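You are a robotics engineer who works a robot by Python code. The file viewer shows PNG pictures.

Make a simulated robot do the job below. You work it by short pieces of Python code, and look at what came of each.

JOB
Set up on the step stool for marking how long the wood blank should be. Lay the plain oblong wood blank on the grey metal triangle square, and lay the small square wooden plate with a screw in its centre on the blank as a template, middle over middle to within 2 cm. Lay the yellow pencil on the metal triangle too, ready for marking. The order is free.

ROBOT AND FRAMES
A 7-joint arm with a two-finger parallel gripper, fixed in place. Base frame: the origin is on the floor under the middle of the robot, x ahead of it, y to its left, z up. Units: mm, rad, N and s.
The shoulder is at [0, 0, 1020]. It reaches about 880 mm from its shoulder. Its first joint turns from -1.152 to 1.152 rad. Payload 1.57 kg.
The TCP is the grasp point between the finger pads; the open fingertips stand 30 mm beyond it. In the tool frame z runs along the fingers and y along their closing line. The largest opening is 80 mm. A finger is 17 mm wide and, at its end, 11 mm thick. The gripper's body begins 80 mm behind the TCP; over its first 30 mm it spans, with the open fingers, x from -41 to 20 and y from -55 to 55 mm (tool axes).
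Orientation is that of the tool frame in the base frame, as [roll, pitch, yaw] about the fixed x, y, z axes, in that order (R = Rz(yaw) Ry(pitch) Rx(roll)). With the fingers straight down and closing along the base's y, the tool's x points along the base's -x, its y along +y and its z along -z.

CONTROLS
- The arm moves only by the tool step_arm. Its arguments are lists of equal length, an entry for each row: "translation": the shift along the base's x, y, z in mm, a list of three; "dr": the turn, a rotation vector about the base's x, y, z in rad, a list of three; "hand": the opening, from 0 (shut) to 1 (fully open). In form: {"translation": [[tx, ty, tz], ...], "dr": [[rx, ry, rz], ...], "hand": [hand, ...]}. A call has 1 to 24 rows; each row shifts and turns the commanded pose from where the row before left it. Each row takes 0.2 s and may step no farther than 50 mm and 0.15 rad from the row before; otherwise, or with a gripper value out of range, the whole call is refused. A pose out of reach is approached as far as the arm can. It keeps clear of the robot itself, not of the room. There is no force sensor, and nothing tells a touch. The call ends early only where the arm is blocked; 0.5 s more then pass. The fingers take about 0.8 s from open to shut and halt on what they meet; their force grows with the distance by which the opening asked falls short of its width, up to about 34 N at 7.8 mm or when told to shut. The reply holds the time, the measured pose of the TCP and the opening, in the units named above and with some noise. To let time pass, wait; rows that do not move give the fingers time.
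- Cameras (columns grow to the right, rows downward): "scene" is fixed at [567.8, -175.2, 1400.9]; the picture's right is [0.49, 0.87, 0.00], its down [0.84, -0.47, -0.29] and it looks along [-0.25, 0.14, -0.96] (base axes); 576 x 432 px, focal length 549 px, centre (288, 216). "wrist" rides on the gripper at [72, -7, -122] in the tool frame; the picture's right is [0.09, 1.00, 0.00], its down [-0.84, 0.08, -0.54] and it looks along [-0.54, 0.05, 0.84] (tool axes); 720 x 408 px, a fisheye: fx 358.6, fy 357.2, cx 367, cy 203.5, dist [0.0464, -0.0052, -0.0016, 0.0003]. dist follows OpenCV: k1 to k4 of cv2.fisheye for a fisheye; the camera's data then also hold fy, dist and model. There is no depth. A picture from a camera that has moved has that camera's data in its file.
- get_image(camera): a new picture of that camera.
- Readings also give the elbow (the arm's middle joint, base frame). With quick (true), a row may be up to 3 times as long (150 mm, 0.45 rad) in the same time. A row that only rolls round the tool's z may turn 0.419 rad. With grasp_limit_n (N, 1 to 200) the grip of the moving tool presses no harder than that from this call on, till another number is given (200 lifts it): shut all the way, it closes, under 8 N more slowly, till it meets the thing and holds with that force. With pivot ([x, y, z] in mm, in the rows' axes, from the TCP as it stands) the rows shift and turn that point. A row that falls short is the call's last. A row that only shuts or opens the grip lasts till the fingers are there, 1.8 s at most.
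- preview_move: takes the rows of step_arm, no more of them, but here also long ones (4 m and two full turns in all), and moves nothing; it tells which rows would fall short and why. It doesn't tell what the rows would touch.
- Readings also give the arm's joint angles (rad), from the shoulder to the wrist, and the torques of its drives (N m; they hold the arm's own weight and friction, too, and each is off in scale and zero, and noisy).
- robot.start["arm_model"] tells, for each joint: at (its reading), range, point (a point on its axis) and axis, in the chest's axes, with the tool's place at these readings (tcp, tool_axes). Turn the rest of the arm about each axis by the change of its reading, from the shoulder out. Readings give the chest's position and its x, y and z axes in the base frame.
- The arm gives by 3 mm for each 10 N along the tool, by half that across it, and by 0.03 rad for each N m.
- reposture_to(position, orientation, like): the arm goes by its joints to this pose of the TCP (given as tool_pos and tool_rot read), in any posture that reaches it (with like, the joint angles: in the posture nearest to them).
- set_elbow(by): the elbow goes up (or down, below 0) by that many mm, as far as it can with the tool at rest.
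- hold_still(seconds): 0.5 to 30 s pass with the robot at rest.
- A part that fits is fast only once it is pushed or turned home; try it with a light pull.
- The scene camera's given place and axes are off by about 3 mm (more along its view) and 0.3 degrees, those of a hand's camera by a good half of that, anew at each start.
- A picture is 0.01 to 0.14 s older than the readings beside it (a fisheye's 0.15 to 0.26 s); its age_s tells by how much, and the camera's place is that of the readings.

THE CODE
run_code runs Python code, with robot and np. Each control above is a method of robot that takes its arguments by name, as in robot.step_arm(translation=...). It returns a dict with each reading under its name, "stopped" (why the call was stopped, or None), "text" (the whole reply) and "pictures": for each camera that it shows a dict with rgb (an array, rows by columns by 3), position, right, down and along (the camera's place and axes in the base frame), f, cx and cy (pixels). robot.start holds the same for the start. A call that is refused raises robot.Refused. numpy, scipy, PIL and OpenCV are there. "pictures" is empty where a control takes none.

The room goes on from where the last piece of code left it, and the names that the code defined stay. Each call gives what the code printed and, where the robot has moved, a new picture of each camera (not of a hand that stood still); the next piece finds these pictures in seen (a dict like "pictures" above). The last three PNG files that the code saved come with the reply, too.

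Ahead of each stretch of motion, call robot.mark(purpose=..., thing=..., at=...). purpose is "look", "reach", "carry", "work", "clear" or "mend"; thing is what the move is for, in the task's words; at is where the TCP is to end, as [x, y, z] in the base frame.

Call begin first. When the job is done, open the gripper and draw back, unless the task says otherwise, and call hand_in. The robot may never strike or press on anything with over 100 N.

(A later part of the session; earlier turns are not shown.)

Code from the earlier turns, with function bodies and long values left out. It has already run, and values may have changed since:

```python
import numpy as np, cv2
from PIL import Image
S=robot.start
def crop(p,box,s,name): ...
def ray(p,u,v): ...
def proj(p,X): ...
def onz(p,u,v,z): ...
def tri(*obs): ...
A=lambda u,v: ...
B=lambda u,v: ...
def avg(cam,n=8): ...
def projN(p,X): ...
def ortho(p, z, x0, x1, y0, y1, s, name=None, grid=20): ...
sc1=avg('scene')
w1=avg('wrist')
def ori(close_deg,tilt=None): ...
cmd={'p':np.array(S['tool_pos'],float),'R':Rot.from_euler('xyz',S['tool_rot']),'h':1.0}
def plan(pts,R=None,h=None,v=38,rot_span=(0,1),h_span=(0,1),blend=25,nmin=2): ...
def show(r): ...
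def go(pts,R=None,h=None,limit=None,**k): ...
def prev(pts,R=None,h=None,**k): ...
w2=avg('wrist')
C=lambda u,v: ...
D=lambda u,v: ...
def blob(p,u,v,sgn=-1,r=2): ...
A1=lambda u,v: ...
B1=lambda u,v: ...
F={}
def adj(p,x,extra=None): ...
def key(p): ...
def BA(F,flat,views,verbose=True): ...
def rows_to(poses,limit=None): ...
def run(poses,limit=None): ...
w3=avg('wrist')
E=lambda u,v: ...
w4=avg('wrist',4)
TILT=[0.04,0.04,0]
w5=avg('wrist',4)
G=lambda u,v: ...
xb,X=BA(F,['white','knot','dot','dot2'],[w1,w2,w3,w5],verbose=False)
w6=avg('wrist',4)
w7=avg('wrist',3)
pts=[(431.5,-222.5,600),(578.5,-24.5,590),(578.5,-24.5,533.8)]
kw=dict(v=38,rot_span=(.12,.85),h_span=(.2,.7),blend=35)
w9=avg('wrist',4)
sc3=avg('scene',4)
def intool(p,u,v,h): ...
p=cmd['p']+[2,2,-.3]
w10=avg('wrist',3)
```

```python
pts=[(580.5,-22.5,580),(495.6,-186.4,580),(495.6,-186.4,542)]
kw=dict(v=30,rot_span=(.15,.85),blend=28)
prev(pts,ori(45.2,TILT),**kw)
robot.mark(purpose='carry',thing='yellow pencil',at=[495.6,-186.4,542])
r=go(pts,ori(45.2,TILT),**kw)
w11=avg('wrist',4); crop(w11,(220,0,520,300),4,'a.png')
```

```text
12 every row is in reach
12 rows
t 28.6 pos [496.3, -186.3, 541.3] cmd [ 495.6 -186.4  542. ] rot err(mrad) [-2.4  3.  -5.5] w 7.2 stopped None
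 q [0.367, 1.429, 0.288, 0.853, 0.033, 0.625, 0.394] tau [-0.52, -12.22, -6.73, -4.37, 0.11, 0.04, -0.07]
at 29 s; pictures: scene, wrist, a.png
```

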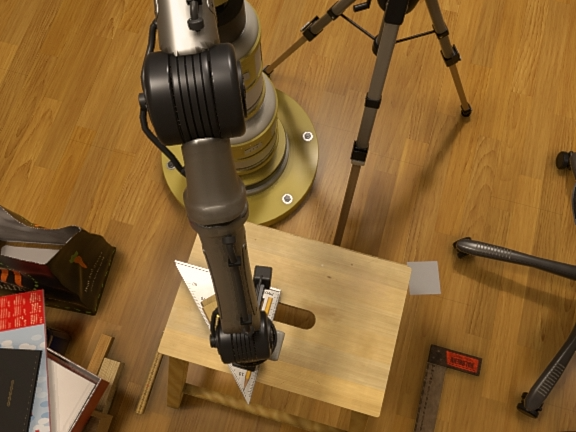

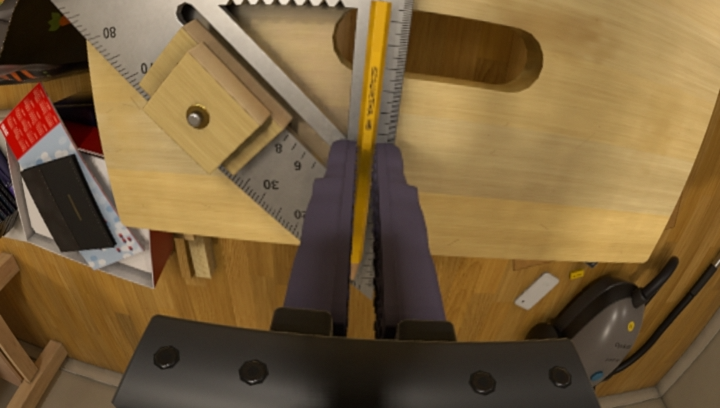

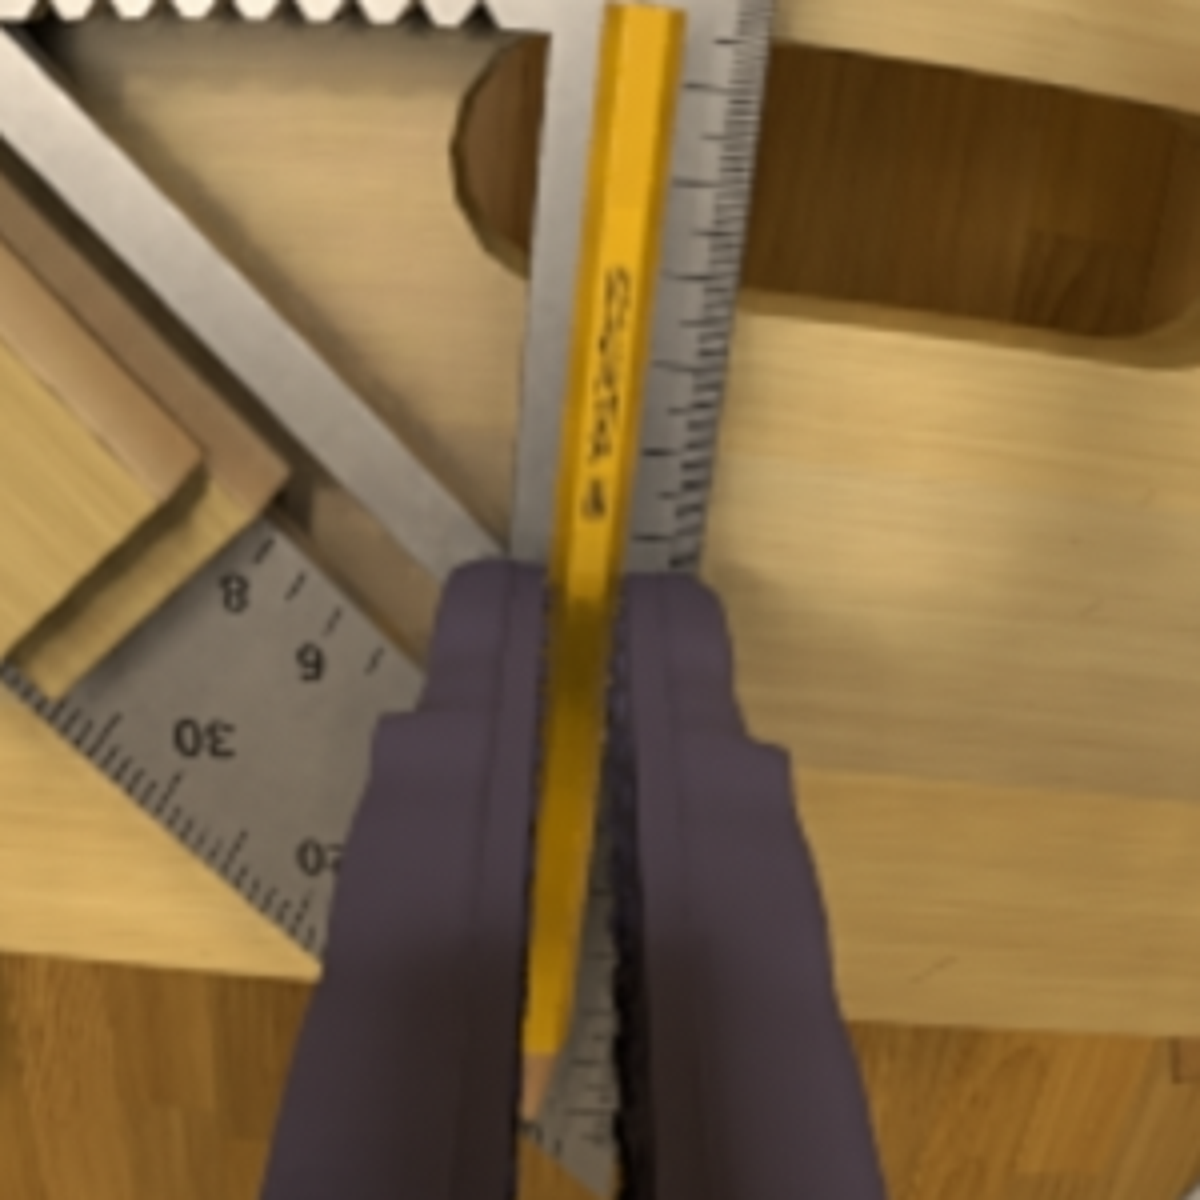

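```python
H_=lambda u,v:(220+u/4,v/4)
for h in (28,30,32,34):
    print(h,'2..7cm',np.linalg.norm(intool(w11,*H_(700,88),h)-intool(w11,*H_(648,540),h)).round(1),
     'n30-cut b',np.linalg.norm(intool(w11,*H_(204,738),h)-intool(w11,*H_(551,32),h)).round(1),np.linalg.norm(X['n30']-X['cut b']).round(1),
     's6-cut b',np.linalg.norm(intool(w11,*H_(311,662),h)-intool(w11,*H_(551,32),h)).round(1),np.linalg.norm(X['s6']-X['cut b']).round(1))
F['n30'].append((w11,*H_(204,738))); F['cut b'].append((w11,*H_(551,32))); F['s6'].append((w11,*H_(311,662)))
xb2,X2=BA(F,['white','knot','dot','dot2'],[w1,w2,w3,w5,w11],verbose=False)
print({n:X2[n] for n in ['n30','cut b','s6','r7','cut c','r5']})
```

```text
28 2..7cm 50.0 n30-cut b 91.9 92.2 s6-cut b 76.4 76.7
30 2..7cm 50.7 n30-cut b 93.2 92.2 s6-cut b 77.4 76.7
32 2..7cm 51.3 n30-cut b 94.4 92.2 s6-cut b 78.4 76.7
34 2..7cm 52.0 n30-cut b 95.6 92.2 s6-cut b 79.4 76.7
scene [ 1.1  1.5 -1.  -3.   1.5  1.4] wrist [ 1.1  1.6  1.   0.5 -0.5 -1.4] zs 503.0355589368005 +- 2.353105258291963 cost 32.84113881802729
{'n30': array([ 477.4, -232. ,  510.6]), 'cut b': array([ 443. , -146.3,  513. ]), 's6': array([ 478.9, -214. ,  511.4]), 'r7': array([ 488.5, -177.2,  511.8]), 'cut c': array([ 484.8, -187.3,  509.7]), 'r5': array([ 474.1, -163.1,  513.6])}
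at 29 s; pictures: none, as the robot has not moved
```

```python
robot.mark(purpose='clear',thing='yellow pencil',at=[440,-50,690])
r=run([(cmd['p'],cmd['R'],.24)])
r=go([(497.5,-188.5,620),(440,-50,690)],ori(45.2),1.0,v=36,rot_span=(.25,.9),h_span=(.22,.8),blend=40)
sc4=avg('scene',6); crop(sc4,(160,240,300,410),6,'b.png')
w12=avg('wrist',4); crop(w12,(100,60,400,340),4,'a.png')
```

```text
t 29.2 pos [497.6, -188.1, 540.0] cmd [ 495.6 -186.4  542. ] rot err(mrad) [-3.8  4.4 -5.4] w 19.0 stopped None
 q [0.367, 1.433, 0.286, 0.852, 0.033, 0.625, 0.394] tau [-0.68, -13.43, -6.69, -3.92, 0.05, 0.14, -0.03]
10 rows
t 31.7 pos [440.0, -48.3, 689.3] cmd [440. -50. 690.] rot err(mrad) [ 5.4  0.3 -3.7] w 80.1 stopped None
 q [0.11, 0.806, 0.471, 1.522, 0.009, 0.344, 0.667] tau [-0.38, -11.01, -6.32, -3.28, 0.14, 0.24, -0.08]
at 32 s; pictures: scene, wrist, b.png, a.png
```

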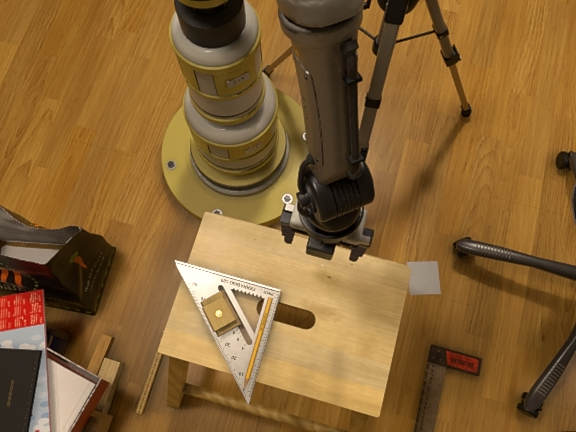

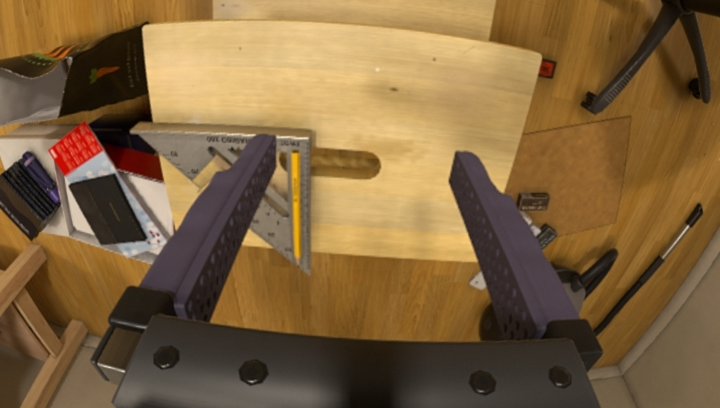

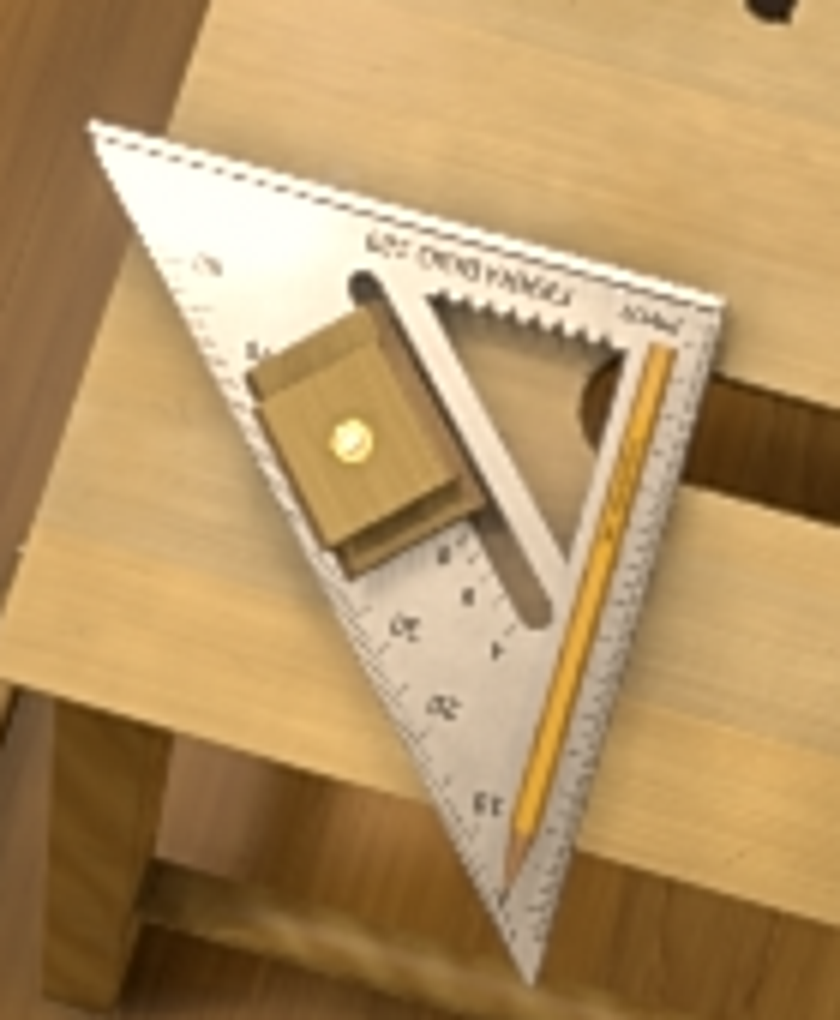

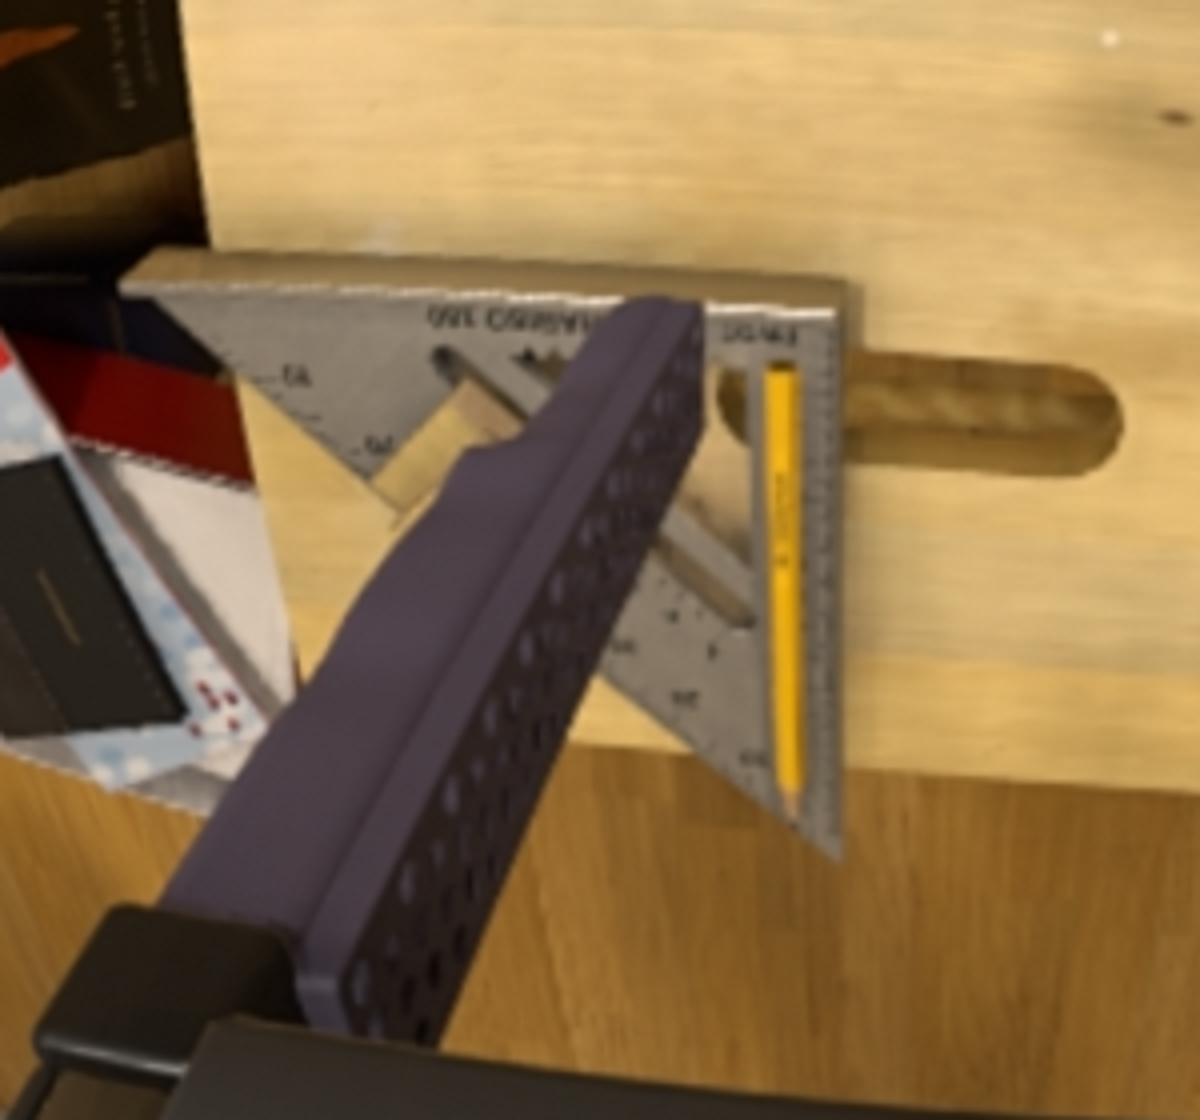

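```python
sa=adj(sc4,xb2); Q=lambda u,v,z:onz(sa,160+u/6,240+v/6,z)
bl=np.mean([Q(247,372,523.5),Q(364,305,524),Q(470,512,521),Q(349,577,520.5)],0); pl=Q(351,441,531)
print('blank middle',bl,'plate middle',pl,'offset',np.linalg.norm((bl-pl)[:2]).round(1))
d=np.abs(sc4['rgb'].astype(float)-sc1['rgb']).max(2); Image.fromarray((d*3).clip(0,255).astype(np.uint8)).resize((1152,864)).save('a.png')
```

```text
blank middle [ 429.8 -220.3  522.2] plate middle [ 430.5 -221.3  531. ] offset 1.2
at 32 s; pictures: a.png
```

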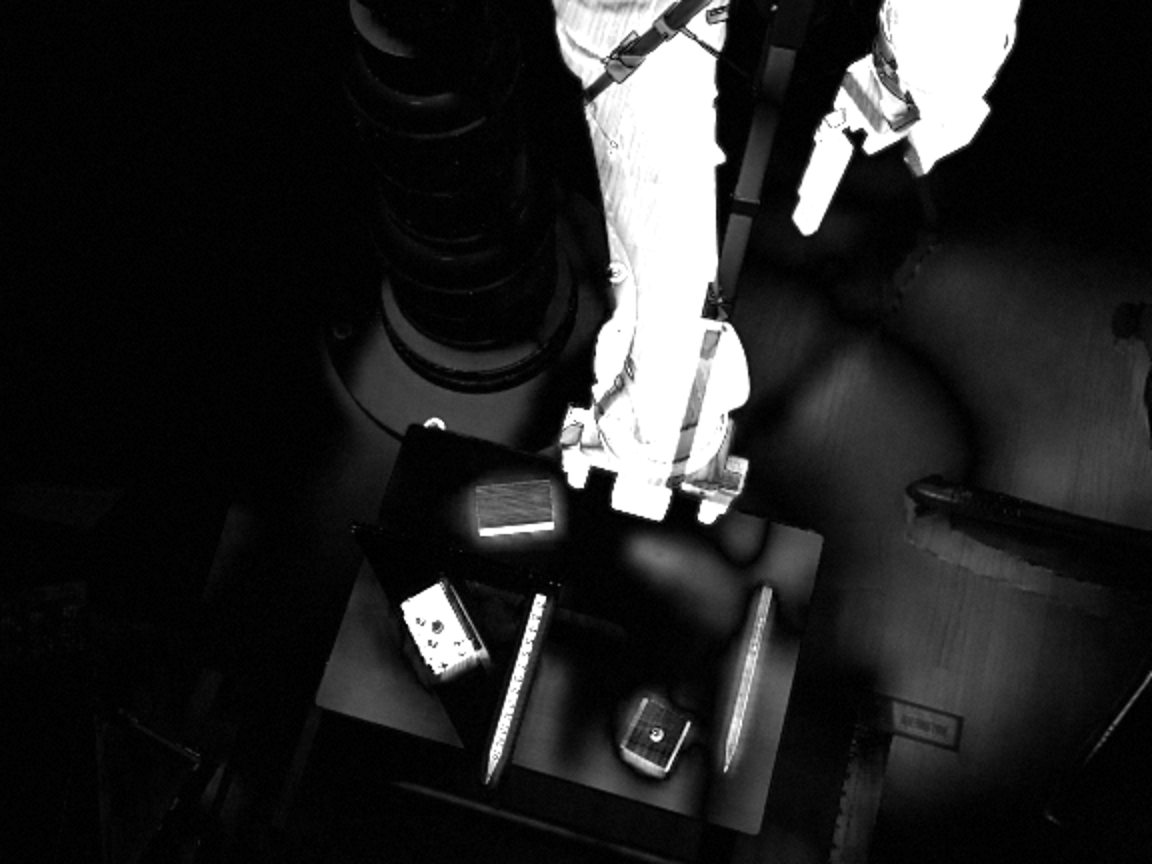

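Request:
hand_in()

```text
Handed in.
```

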